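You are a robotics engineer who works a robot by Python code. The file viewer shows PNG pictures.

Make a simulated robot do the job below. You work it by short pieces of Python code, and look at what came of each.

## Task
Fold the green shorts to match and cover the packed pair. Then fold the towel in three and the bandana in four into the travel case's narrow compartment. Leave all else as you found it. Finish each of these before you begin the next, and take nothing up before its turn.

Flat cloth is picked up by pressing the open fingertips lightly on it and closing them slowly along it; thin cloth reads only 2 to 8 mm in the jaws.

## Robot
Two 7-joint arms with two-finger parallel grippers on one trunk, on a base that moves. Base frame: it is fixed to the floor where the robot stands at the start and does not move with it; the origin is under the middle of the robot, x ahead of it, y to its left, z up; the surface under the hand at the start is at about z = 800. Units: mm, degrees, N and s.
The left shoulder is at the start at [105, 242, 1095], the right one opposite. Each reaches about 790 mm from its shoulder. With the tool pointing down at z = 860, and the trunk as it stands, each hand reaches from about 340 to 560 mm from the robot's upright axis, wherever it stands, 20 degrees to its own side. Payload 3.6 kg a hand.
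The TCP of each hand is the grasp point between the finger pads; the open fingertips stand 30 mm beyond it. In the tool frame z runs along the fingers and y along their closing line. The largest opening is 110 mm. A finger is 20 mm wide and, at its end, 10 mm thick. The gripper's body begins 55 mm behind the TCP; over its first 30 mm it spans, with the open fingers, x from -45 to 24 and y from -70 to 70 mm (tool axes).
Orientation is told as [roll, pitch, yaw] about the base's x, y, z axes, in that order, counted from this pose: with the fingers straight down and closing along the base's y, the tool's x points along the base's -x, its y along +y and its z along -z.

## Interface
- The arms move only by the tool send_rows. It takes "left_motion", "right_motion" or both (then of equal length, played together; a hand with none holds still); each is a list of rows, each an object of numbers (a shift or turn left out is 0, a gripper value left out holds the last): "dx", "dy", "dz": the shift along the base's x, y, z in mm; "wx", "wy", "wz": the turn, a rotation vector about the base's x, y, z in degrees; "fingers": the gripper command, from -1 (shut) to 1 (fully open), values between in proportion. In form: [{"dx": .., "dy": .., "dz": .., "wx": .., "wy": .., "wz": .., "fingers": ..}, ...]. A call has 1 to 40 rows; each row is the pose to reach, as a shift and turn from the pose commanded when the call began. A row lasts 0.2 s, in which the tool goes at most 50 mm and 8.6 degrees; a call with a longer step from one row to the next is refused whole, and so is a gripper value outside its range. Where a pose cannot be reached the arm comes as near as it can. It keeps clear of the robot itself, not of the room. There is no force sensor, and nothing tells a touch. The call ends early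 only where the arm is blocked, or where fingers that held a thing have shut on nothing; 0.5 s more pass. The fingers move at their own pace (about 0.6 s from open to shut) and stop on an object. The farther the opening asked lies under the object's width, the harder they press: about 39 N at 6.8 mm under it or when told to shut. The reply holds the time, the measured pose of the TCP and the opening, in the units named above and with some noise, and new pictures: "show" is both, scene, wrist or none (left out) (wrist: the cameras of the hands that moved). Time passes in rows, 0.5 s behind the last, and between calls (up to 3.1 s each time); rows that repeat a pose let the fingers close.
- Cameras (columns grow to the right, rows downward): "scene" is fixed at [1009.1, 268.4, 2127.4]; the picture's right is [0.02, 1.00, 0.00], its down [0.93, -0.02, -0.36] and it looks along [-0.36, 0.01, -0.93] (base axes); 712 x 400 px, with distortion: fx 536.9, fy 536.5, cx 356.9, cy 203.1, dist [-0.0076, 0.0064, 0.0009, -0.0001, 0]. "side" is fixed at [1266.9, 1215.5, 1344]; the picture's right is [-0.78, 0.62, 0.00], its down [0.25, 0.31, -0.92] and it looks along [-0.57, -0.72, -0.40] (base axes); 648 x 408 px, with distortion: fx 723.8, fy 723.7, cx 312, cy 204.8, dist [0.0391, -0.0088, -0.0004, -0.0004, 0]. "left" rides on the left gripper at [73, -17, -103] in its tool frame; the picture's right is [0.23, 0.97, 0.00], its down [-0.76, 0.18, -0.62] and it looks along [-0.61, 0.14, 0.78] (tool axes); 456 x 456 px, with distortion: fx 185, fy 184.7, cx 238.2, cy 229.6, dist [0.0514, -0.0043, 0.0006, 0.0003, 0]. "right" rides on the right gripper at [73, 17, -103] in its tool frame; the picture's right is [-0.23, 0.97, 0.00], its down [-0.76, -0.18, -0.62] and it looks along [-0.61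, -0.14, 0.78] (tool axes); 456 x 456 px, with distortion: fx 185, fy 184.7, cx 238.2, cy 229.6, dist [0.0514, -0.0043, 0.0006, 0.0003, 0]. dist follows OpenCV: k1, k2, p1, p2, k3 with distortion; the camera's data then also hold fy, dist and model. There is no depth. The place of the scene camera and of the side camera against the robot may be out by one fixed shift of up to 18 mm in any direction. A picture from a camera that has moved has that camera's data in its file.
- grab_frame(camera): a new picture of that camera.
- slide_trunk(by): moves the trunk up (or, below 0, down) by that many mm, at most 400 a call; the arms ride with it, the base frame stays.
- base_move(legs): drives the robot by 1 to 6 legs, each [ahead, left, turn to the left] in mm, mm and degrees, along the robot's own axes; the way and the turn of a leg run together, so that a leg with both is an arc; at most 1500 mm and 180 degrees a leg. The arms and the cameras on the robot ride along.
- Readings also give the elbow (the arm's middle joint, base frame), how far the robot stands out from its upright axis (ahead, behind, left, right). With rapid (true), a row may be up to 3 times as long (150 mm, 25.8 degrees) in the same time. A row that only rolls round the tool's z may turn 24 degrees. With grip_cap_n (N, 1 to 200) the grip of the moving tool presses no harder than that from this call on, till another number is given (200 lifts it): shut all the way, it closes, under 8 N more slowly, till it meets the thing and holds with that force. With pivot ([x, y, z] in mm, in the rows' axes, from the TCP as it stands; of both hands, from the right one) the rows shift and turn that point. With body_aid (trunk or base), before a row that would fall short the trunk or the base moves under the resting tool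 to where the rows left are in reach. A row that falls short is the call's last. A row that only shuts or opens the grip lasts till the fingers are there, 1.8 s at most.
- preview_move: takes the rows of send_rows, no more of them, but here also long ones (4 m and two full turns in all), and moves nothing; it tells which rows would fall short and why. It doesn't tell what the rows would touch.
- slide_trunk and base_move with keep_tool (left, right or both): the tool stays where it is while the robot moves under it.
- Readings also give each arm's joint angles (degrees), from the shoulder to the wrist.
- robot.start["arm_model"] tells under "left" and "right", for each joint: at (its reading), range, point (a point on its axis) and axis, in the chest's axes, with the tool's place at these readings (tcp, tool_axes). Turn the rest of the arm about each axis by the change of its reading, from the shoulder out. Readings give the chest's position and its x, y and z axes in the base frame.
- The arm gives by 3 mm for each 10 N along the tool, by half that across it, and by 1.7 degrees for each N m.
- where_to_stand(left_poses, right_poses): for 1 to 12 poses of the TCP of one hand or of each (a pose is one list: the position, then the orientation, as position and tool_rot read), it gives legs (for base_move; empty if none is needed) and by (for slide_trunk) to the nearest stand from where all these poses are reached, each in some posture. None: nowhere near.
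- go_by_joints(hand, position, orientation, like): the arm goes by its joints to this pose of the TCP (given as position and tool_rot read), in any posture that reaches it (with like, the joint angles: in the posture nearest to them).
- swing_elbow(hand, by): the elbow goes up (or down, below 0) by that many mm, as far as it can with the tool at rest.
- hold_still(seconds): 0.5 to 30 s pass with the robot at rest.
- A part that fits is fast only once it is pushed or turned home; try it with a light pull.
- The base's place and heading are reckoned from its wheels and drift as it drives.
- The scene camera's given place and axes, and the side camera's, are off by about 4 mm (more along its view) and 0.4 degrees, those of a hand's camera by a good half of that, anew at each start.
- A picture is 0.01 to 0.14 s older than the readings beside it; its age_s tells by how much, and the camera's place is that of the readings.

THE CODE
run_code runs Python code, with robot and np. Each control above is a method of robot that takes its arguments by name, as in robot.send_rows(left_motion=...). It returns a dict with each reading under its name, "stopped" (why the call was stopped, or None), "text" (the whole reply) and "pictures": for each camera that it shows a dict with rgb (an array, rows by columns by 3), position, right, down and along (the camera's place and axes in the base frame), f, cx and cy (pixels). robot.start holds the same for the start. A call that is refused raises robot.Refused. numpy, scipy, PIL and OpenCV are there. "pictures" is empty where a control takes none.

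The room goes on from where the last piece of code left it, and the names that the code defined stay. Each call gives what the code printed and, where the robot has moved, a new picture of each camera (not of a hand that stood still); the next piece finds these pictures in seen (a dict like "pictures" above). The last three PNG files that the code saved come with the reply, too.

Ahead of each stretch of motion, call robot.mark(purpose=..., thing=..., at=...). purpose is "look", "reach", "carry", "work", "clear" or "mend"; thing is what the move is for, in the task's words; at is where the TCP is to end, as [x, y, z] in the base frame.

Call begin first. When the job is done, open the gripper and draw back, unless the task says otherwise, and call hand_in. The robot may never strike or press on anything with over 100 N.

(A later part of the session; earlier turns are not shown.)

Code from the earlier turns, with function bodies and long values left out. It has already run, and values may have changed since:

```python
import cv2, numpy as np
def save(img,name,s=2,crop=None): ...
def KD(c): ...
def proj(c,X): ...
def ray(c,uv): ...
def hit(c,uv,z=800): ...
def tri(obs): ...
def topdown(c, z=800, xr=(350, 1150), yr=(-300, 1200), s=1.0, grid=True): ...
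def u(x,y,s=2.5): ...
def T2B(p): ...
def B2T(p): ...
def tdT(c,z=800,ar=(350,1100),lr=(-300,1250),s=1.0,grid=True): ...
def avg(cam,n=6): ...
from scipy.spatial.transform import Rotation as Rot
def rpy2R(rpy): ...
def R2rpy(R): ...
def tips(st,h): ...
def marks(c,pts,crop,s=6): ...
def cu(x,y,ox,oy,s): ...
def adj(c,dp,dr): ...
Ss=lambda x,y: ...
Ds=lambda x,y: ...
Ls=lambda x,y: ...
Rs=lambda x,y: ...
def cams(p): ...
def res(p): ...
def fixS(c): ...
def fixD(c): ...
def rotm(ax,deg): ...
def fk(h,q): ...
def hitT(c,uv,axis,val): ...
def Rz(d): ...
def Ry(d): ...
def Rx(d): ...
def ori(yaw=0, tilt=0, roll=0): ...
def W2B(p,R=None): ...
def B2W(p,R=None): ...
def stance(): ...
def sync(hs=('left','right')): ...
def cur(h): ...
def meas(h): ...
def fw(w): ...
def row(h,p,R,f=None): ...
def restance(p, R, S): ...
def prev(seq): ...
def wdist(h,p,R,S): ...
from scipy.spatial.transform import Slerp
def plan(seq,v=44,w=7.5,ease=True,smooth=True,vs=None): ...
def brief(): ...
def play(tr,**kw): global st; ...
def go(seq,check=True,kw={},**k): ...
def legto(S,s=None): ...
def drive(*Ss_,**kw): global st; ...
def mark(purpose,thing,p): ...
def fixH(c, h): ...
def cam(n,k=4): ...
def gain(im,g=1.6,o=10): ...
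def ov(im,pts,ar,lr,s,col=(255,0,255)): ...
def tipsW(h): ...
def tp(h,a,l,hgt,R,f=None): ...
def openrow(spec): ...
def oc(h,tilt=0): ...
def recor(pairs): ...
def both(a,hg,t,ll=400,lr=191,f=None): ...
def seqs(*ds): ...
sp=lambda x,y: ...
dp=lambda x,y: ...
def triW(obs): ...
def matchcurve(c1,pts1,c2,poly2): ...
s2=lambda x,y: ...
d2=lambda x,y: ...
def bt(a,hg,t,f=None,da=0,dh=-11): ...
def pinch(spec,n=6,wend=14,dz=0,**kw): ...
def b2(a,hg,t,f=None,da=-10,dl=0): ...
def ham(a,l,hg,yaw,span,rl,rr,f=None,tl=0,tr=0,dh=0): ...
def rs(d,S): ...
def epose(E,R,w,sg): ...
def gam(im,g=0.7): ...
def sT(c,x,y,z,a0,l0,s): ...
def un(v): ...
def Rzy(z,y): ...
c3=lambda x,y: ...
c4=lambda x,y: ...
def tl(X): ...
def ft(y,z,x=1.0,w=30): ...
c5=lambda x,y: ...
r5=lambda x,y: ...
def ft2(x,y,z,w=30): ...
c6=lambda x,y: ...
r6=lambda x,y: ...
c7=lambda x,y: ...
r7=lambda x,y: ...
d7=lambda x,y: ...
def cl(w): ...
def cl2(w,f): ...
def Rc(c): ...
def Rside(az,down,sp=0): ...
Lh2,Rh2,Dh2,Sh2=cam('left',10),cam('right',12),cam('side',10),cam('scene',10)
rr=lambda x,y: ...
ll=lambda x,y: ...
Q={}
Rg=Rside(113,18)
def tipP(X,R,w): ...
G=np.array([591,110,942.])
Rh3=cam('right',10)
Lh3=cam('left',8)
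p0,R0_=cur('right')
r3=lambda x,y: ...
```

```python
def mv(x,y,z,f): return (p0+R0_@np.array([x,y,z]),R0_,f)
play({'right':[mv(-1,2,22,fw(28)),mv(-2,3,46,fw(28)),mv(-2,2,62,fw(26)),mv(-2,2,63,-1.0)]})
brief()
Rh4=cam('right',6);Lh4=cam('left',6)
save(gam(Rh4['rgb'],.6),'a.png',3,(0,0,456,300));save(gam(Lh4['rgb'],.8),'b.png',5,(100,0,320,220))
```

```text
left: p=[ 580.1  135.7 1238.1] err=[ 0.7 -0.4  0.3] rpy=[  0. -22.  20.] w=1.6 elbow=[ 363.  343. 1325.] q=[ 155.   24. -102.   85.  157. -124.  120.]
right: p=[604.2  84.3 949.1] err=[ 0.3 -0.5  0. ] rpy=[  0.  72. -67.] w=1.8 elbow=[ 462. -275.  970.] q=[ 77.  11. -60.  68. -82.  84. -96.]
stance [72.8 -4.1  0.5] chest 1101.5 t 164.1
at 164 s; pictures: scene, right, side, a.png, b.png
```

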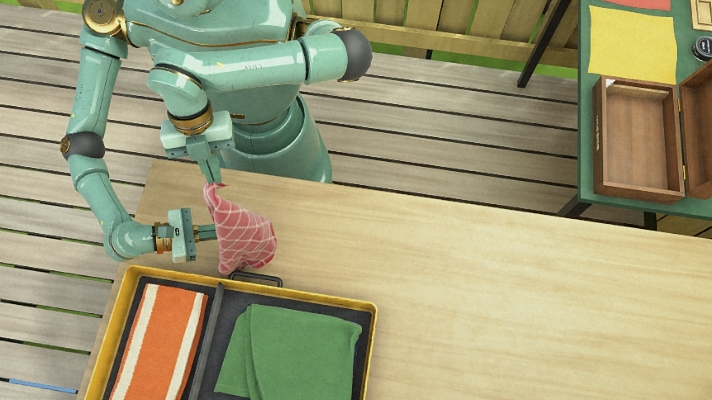

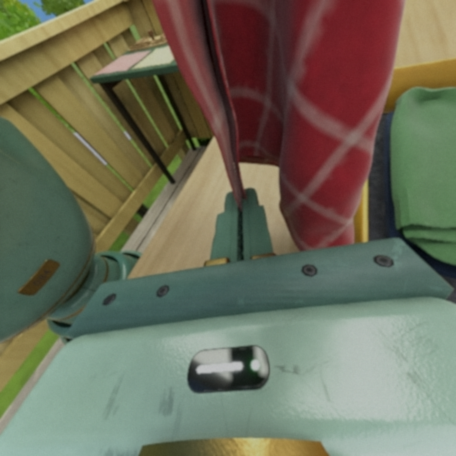

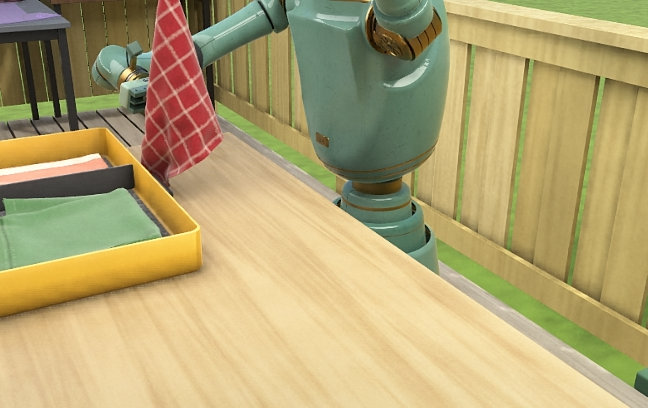

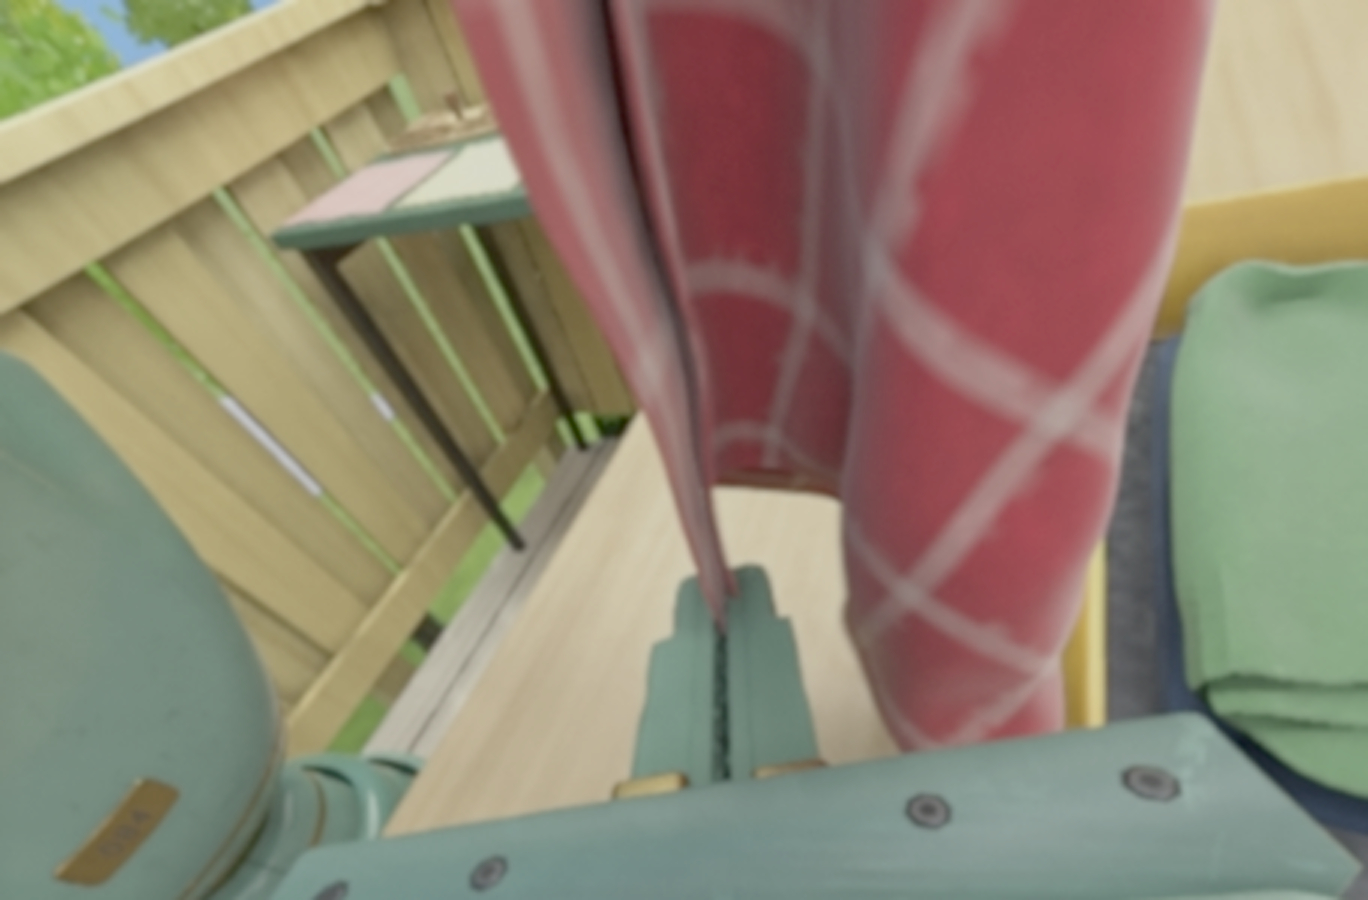

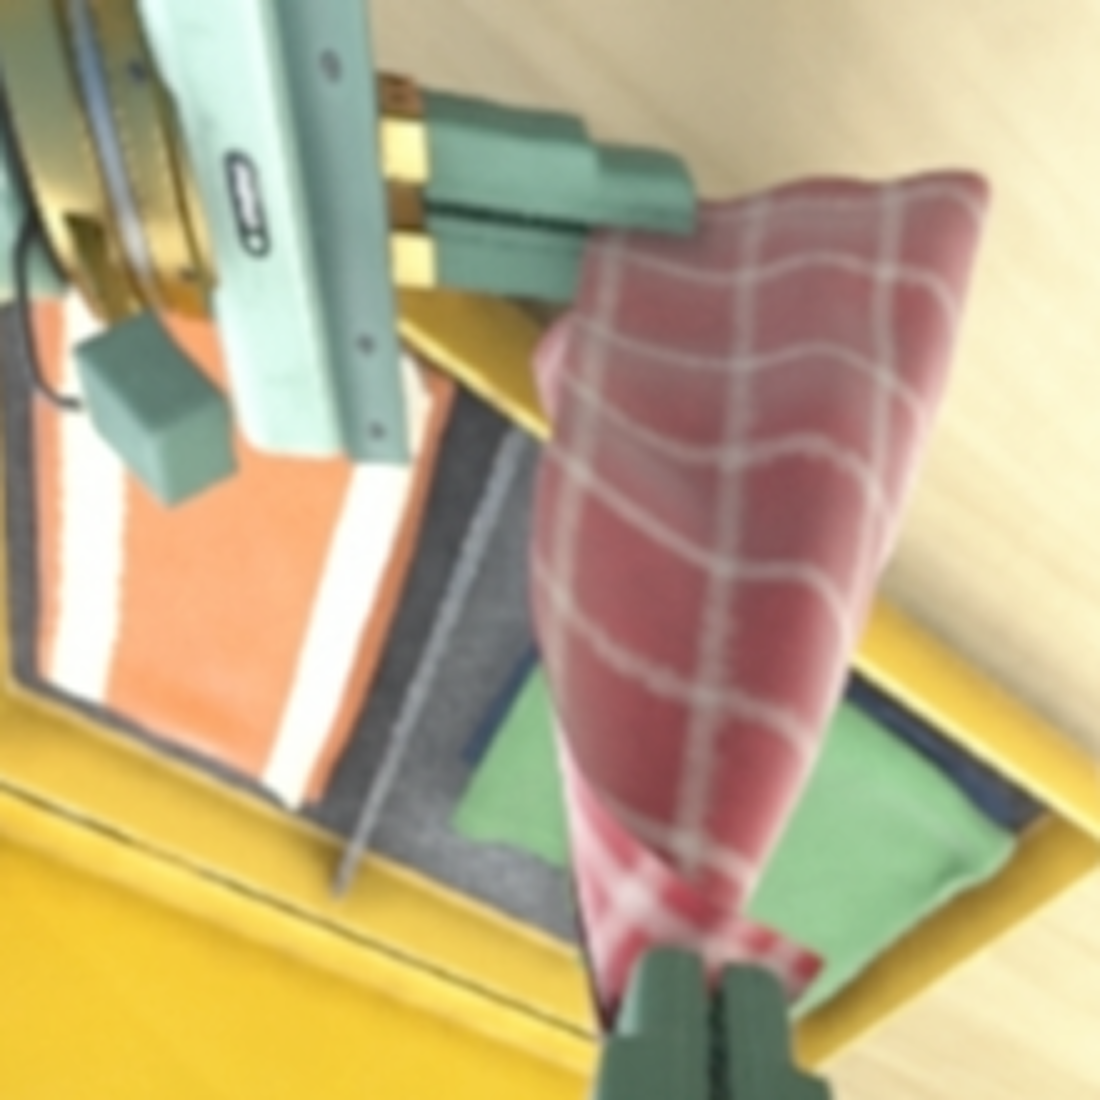

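```python
pl,Rl=cur('left');pr,Rr=cur('right');tl0=pl+30*Rl[:,2];tr0=pr+30*Rr[:,2];print(tl0,tr0,np.linalg.norm(tl0-tr0))
tl1=np.array([575,190,795+372.]);Rl1=ori(5,8,0);Rr1=oc('right',32)
sl=Slerp([0,1],Rot.from_matrix(np.array([Rl,Rl1])));sr=Slerp([0,1],Rot.from_matrix(np.array([Rr,Rr1])))
v0=tr0-tl0;a0=np.arctan2(-v0[1],-v0[2]);r0=np.linalg.norm(v0);sq={'left':[],'right':[]}
for t in np.linspace(0,1,7)[1:]:
    A=a0+(np.radians(93)-a0)*t;r=r0+(283-r0)*t;T=tl0+(tl1-tl0)*t
    U=T+np.array([v0[0]*(1-t),-r*np.sin(A),-r*np.cos(A)]);RL=sl(t).as_matrix();RR=sr(t).as_matrix()
    sq['left'].append((T-30*RL[:,2],RL,-1.0));sq['right'].append((U-30*RR[:,2],RR,-1.0))
mark('carry','bandana',np.array([570,50,1190.]))
go(sq,v=30)
brief()
L=cam('left',6);R=cam('right',6);D=cam('side',8);S=cam('scene',8)
save(np.hstack([L['rgb'][:300],gam(R['rgb'][:300],.7)]),'a.png',2);save(gam(S['rgb']),'b.png',5,(50,110,310,290));save(gam(D['rgb']),'c.png',6,(100,0,300,195))
```

```text
[ 590.  140. 1210.] [592.71088744 111.08801111 939.78886997] 271.7670083044253
PREVIEW left hand would fall short: row 13, 14 (row 13: joint 5 at its end (1 is at the shoulder); short by 4.0 mm and 2.0 degrees; another posture of the arm reaches the last pose; with body_aid the robot looks for a place from which the rows are in reach)
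left: p=[ 580.1  135.7 1238.1] err=[ 0.7 -0.4  0.3] rpy=[  0. -22.  20.] w=1.6 elbow=[ 363.  343. 1325.] q=[ 155.   24. -102.   85.  157. -124.  120.]
right: p=[604.2  84.3 949.1] err=[ 0.3 -0.5  0. ] rpy=[  0.  72. -67.] w=1.8 elbow=[ 462. -275.  970.] q=[ 77.  11. -60.  68. -82.  84. -96.]
stance [72.8 -4.1  0.5] chest 1101.5 t 164.1
at 164 s; pictures: scene, side, a.png, b.png, c.png
```

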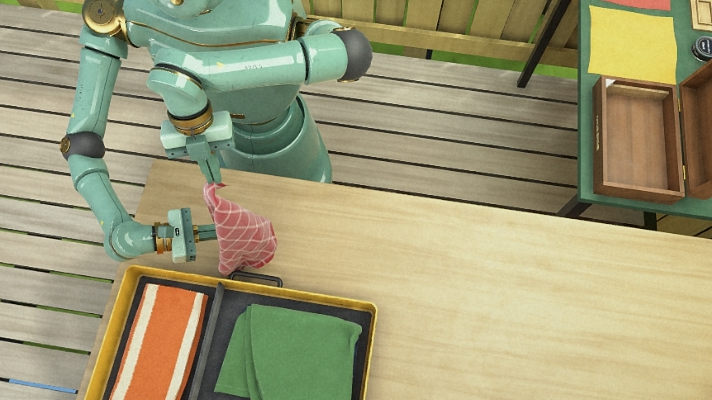

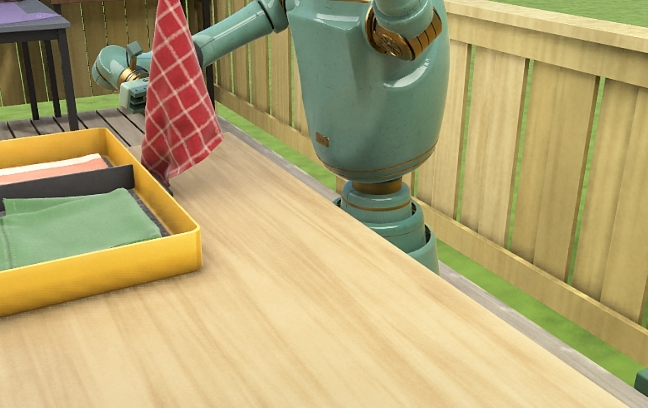

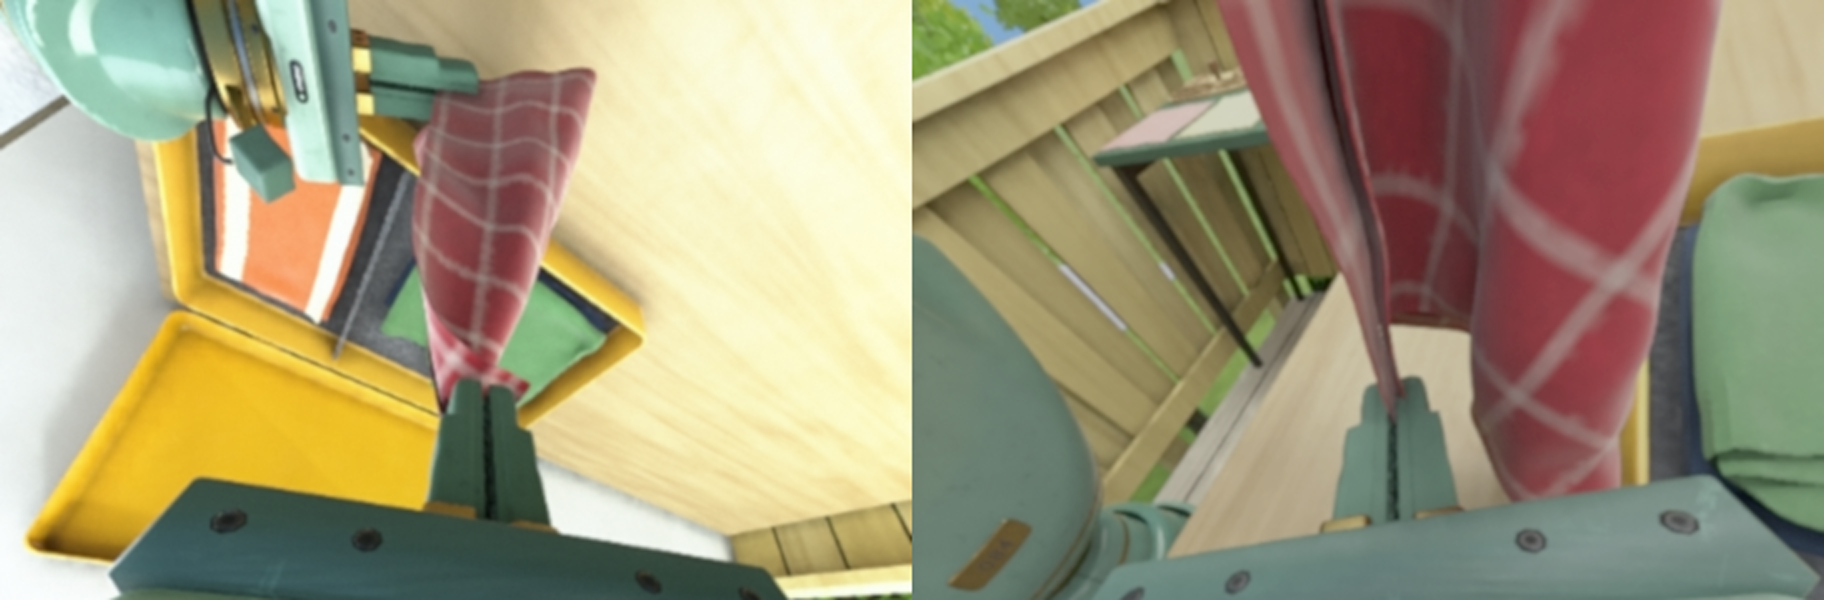

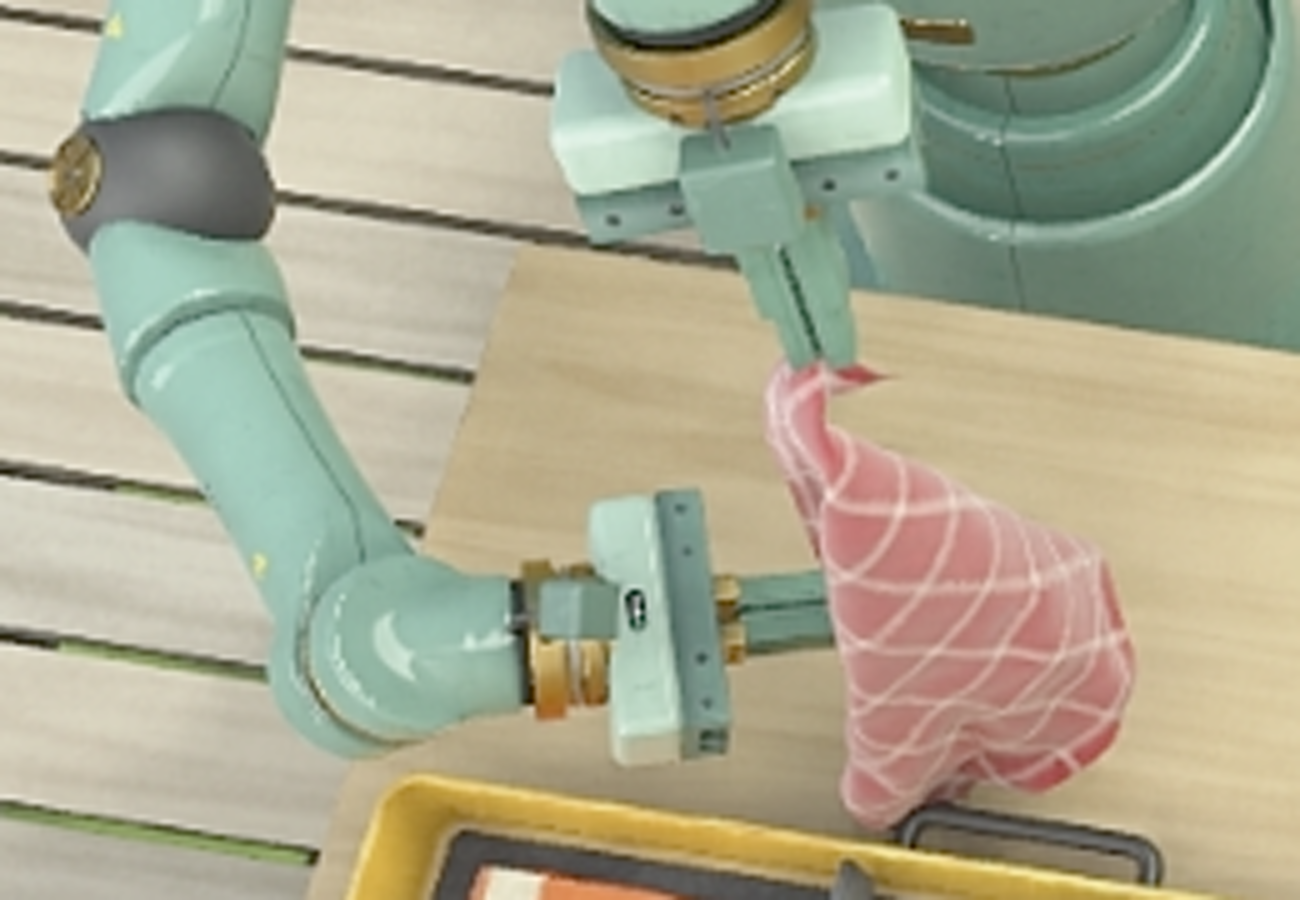

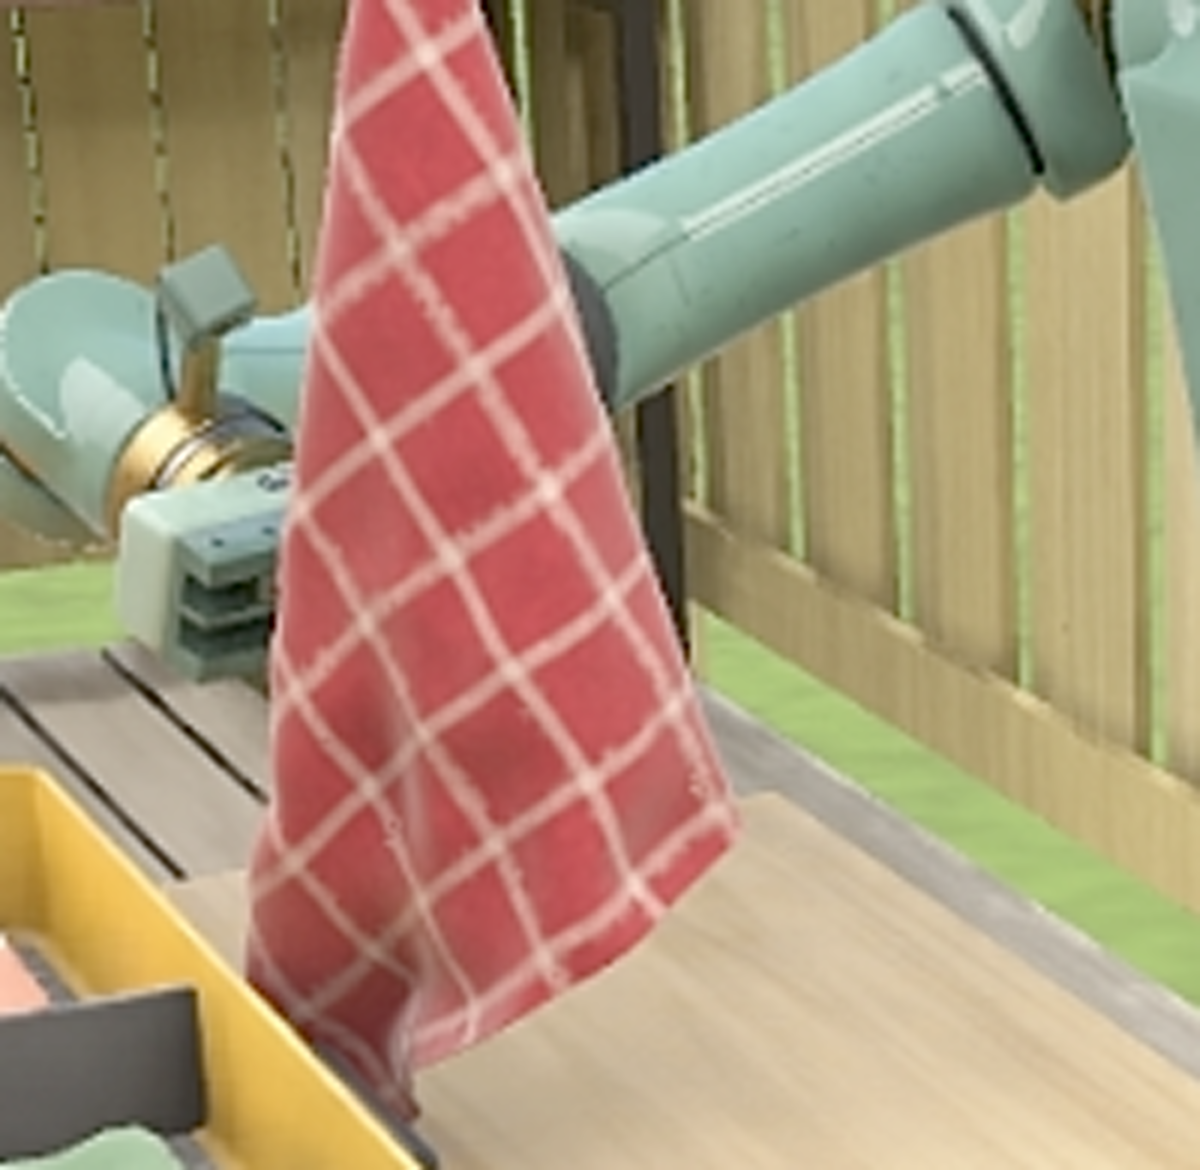

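```python
def swing(tl1,Rl1,Rr1,r1=283):
    sl=Slerp([0,1],Rot.from_matrix(np.array([Rl,Rl1])));sr=Slerp([0,1],Rot.from_matrix(np.array([Rr,Rr1])))
    sq={'left':[],'right':[]}
    for t in np.linspace(0,1,7)[1:]:
        A=a0+(np.radians(93)-a0)*t;r=r0+(r1-r0)*t;T=tl0+(tl1-tl0)*t
        U=T+np.array([v0[0]*(1-t),-r*np.sin(A),-r*np.cos(A)]);RL=sl(t).as_matrix();RR=sr(t).as_matrix()
        sq['left'].append((T-30*RL[:,2],RL,-1.0));sq['right'].append((U-30*RR[:,2],RR,-1.0))
    return sq
sq=swing(np.array([575,180,795+370.]),ori(5,20,-10),oc('right',35))
if go(sq,v=30):
    brief()
    L=cam('left',6);R=cam('right',6);D=cam('side',8);S=cam('scene',8)
    save(np.hstack([L['rgb'][:300],gam(R['rgb'][:300],.7)]),'a.png',2);save(gam(S['rgb']),'b.png',5,(50,110,310,290));save(gam(D['rgb']),'c.png',6,(100,0,300,195))
```

```text
left: p=[ 565.   184.  1192.9] err=[ 0.6 -0.3  0.1] rpy=[-10. -20.   5.] w=1.6 elbow=[ 362.  437. 1251.] q=[ 142.   44.  -88.  102.  148. -115.  102.]
right: p=[ 558.4 -103.5 1204.3] err=[ 0.6 -0.9 -0.1] rpy=[ 35.   0. -90.] w=1.8 elbow=[ 400. -376. 1274.] q=[ 141.   30.  -82.  107. -127.  121.  -54.]
stance [72.8 -4.1  0.5] chest 1101.6 t 167.7
at 168 s; pictures: scene, right, left, side, a.png, b.png, c.png
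```

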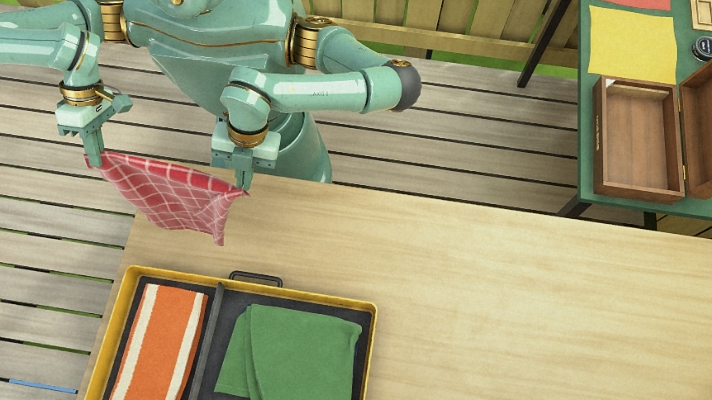

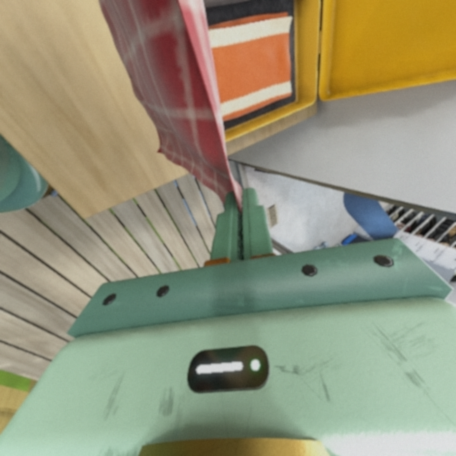

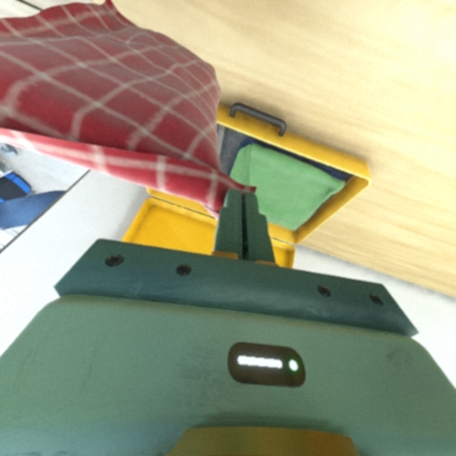

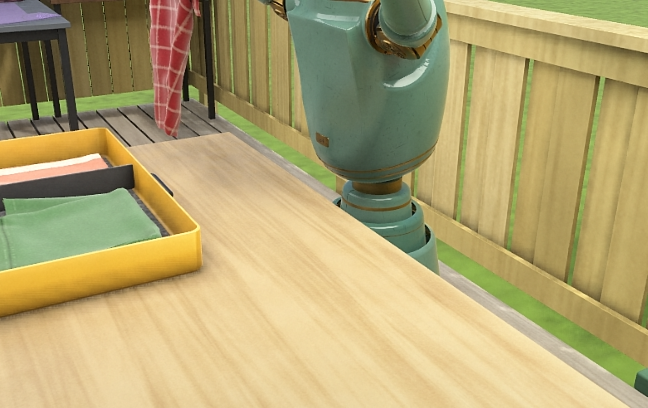

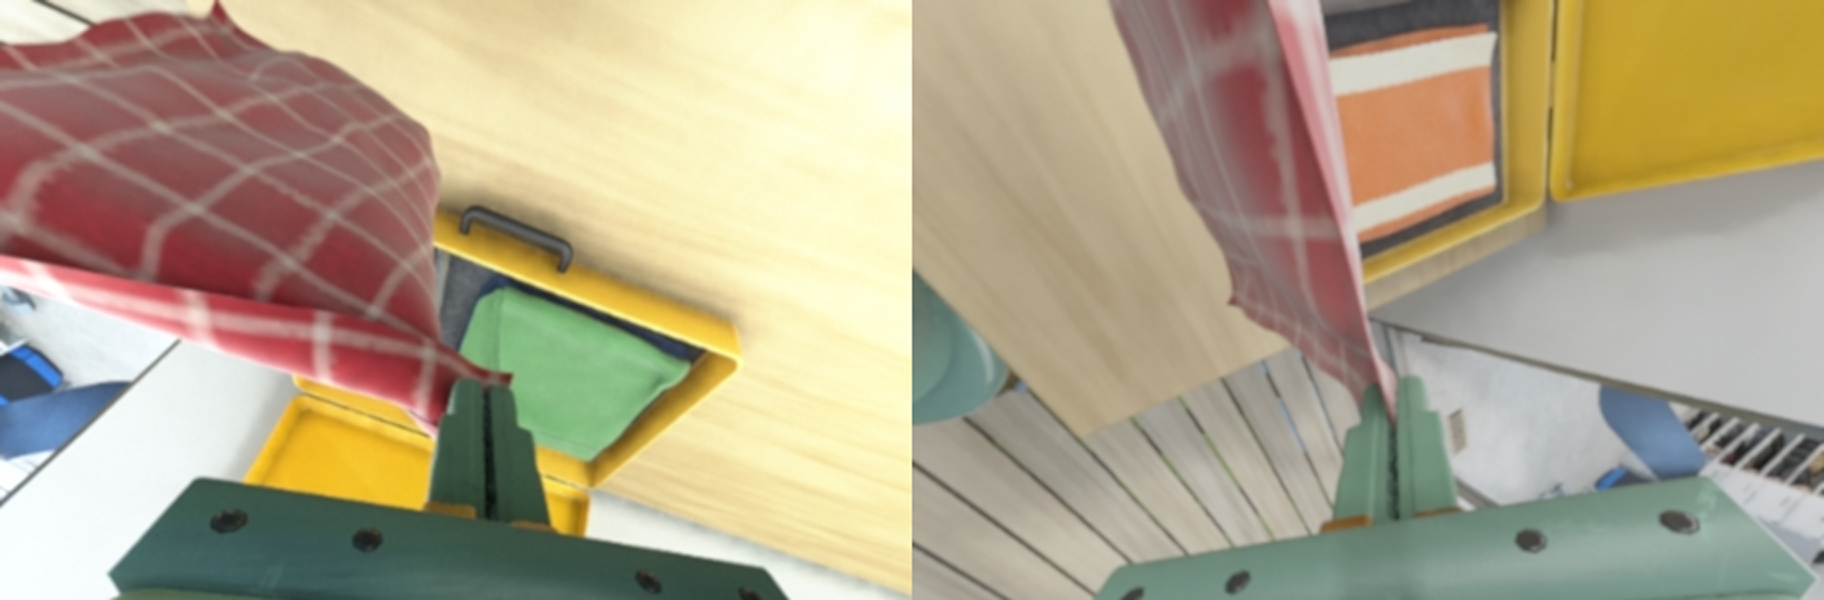

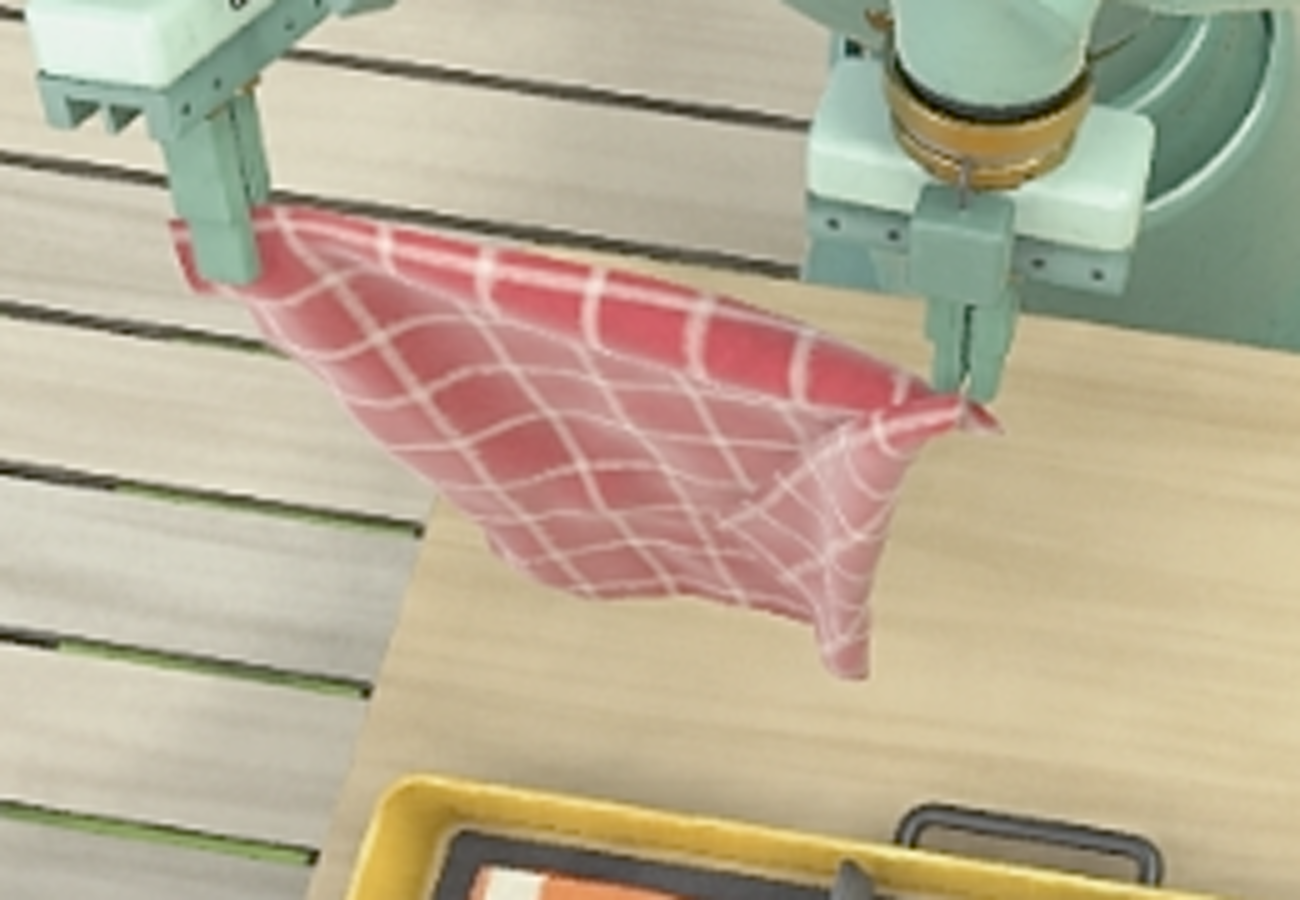

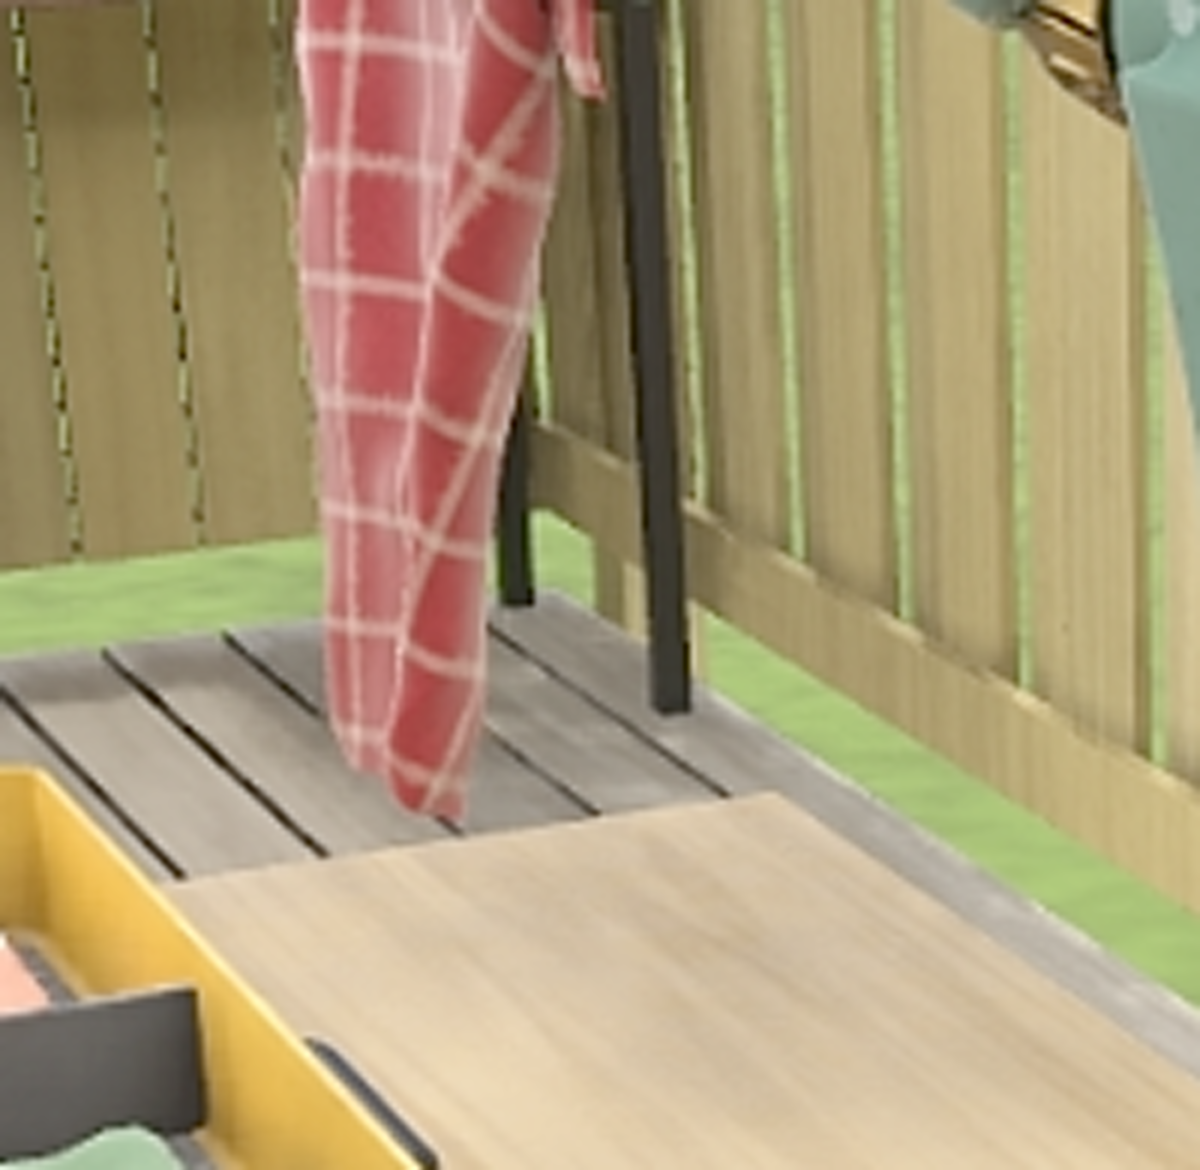

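```python
mark('carry','bandana',np.array([600,680,1190.]))
drive((100,632,0.5))
brief()
L=cam('left',6);R=cam('right',6);D=cam('side',8);S=cam('scene',8)
save(np.hstack([L['rgb'][:300],gam(R['rgb'][:300],.7)]),'a.png',2);save(gam(S['rgb']),'b.png',5,(350,130,620,330));save(gam(D['rgb']),'c.png',3,(150,0,550,340))
```

```text
left: p=[ 591.9  830.4 1192.6] err=[0. 0. 0.] rpy=[-10. -20.   5.] w=1.6 elbow=[ 388. 1082. 1251.] q=[ 142.   44.  -88.  102.  148. -115.  102.]
right: p=[ 586.2  543.2 1204.4] err=[0. 0. 0.] rpy=[ 35.  -0. -90.] w=1.8 elbow=[ 429.  269. 1274.] q=[ 141.   30.  -82.  107. -127.  121.  -54.]
stance [ 99.6 641.5   0.7] chest 1101.5 t 172.4
at 173 s; pictures: scene, right, left, side, a.png, b.png, c.png
```

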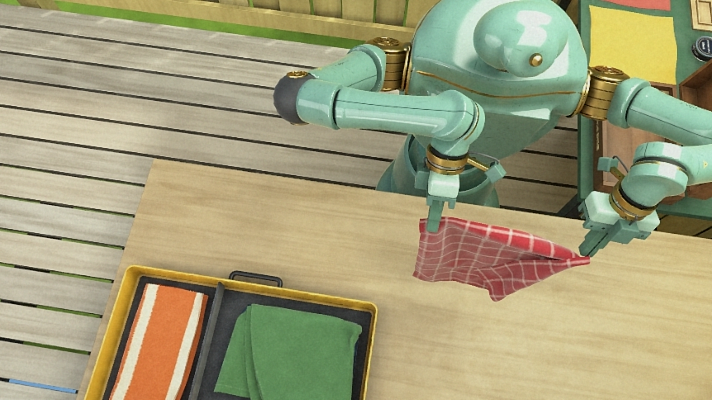

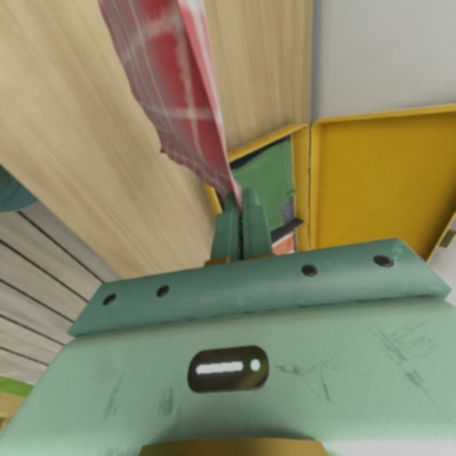

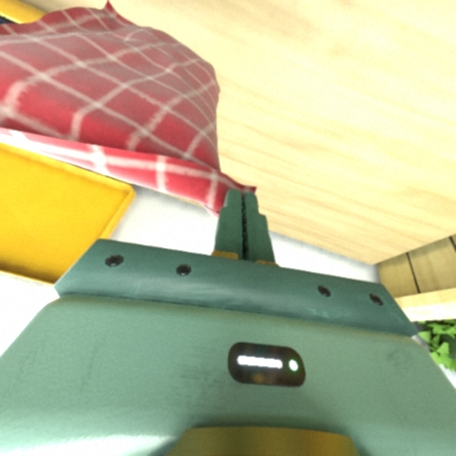

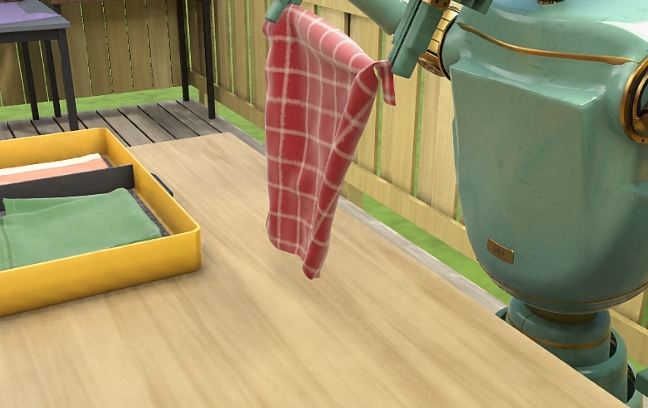

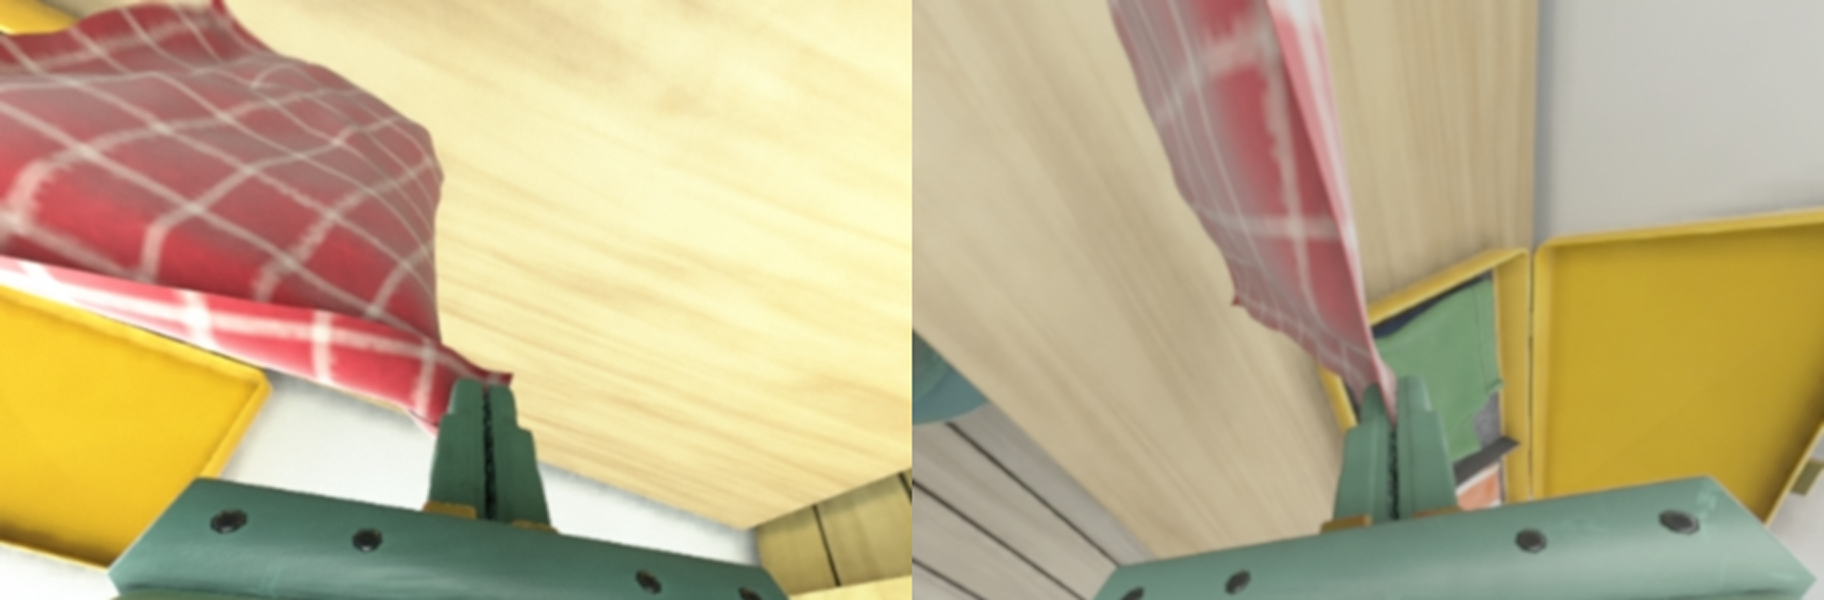

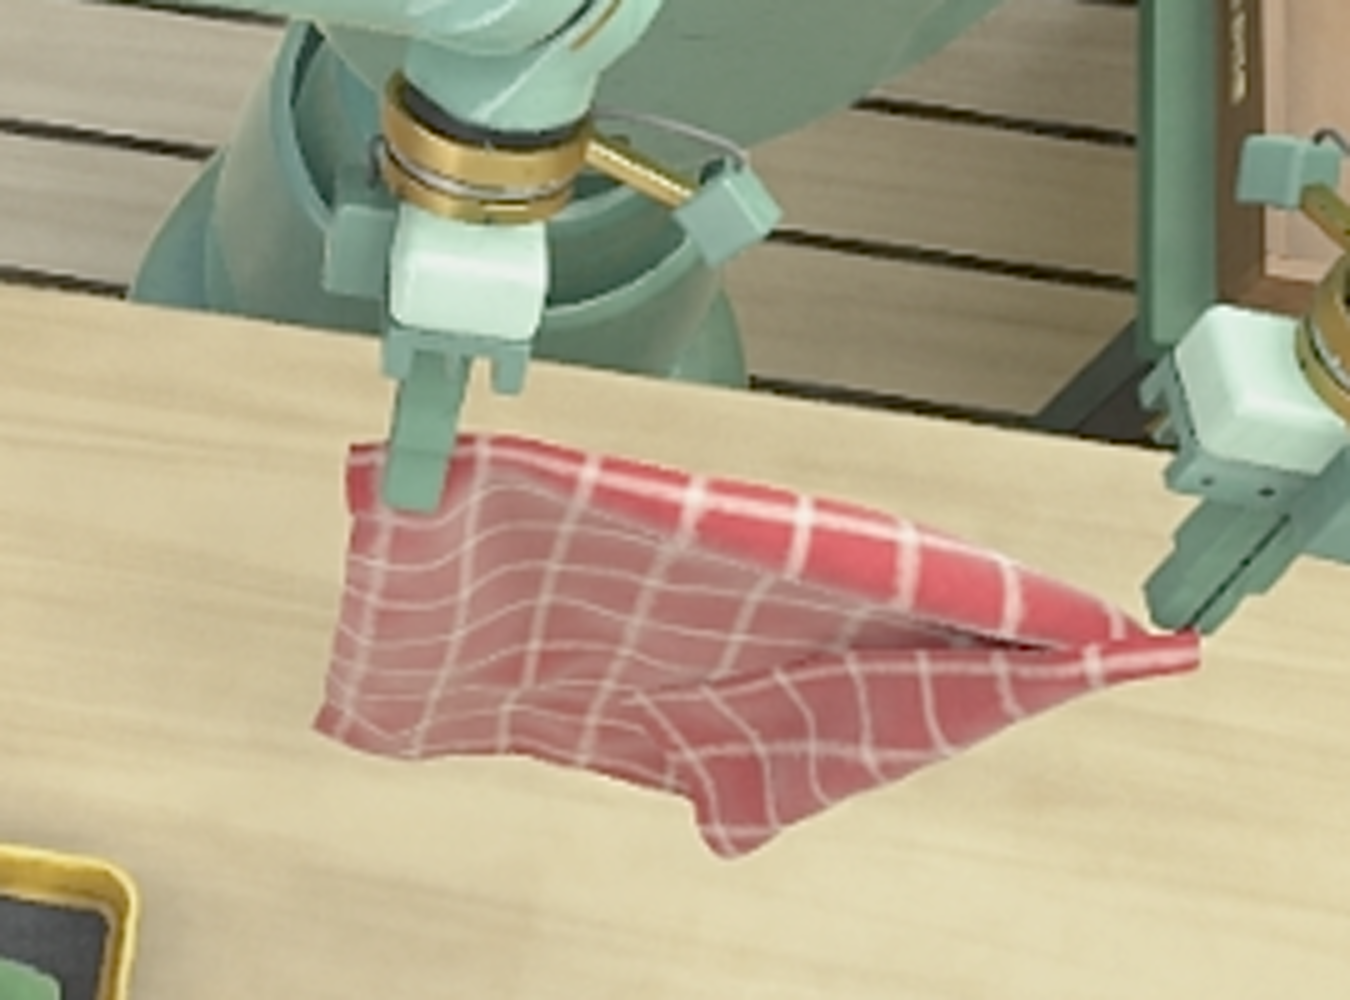

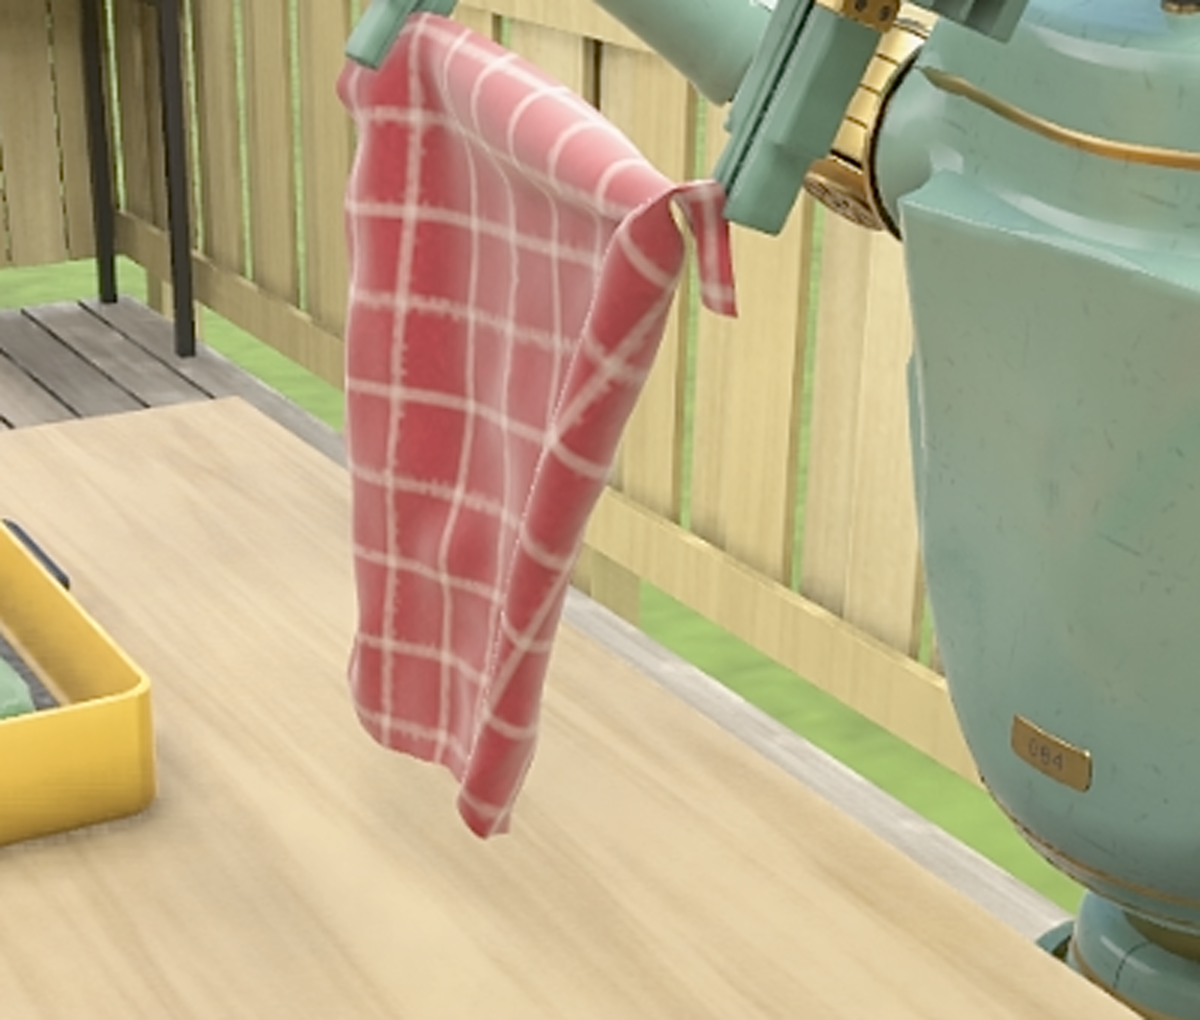

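```python
pl,Rl=cur('left');pr,Rr=cur('right');tl0=pl+30*Rl[:,2];tr0=pr+30*Rr[:,2]
PL=pl+Rl@np.array([-9,0,28]);print(tl0,tr0,PL,np.linalg.norm(PL-tr0))
def Lp(P,R): return (np.asarray(P,float)-R@np.array([-9,0,28.]),R,-1.0)
def Rp(P,R): return (np.asarray(P,float)-30*R[:,2],R,-1.0)
al=np.radians(20);d0=np.linalg.norm(PL-tr0)+10
PL1=PL+np.array([0,-5,-10.]);PR1=PL1+np.array([-5,-d0*np.cos(al),d0*np.sin(al)])
sq={'left':[Lp(PL1,ori(40,15,-5))],'right':[Rp(PR1,Rx(-15)@oc('right',35))]}
print(PR1,sq['right'][0][1][:,0])
mark('work','bandana',PR1)
if go(sq,v=30):
    brief()
    L=cam('left',6);R=cam('right',6);D=cam('side',8);S=cam('scene',8)
    save(np.hstack([L['rgb'][:300],gam(R['rgb'][:300],.7)]),'a.png',2);save(gam(S['rgb']),'b.png',5,(350,130,620,330));save(gam(D['rgb']),'c.png',3,(150,0,550,340))
```

```text
[ 602.33625934  826.22373105 1164.79464194] [ 603.37034105  543.32490211 1179.79544372] [ 610.06770914  827.246838   1169.71174843] 284.17987494880896
[ 605.06770914  545.80818032 1260.32719142] [-0.          0.96592583 -0.25881905]
left: p=[ 596.3  813.4 1184. ] err=[-0.  -0.5 -0.3] rpy=[ -5. -15.  40.] w=1.6 elbow=[ 385. 1026. 1307.] q=[ 154.   32. -107.   95.  156. -117.  137.]
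right: p=[ 587.3  551.8 1283.6] err=[-0.5 -0.4 -0.5] rpy=[ 35. -15. -90.] w=1.8 elbow=[ 386.  332. 1344.] q=[ 158.   18.  -95.   88. -124.  130.  -77.]
stance [ 99.6 641.5   0.7] chest 1101.5 t 174.4
at 176 s; pictures: scene, right, left, side, a.png, b.png, c.png
```

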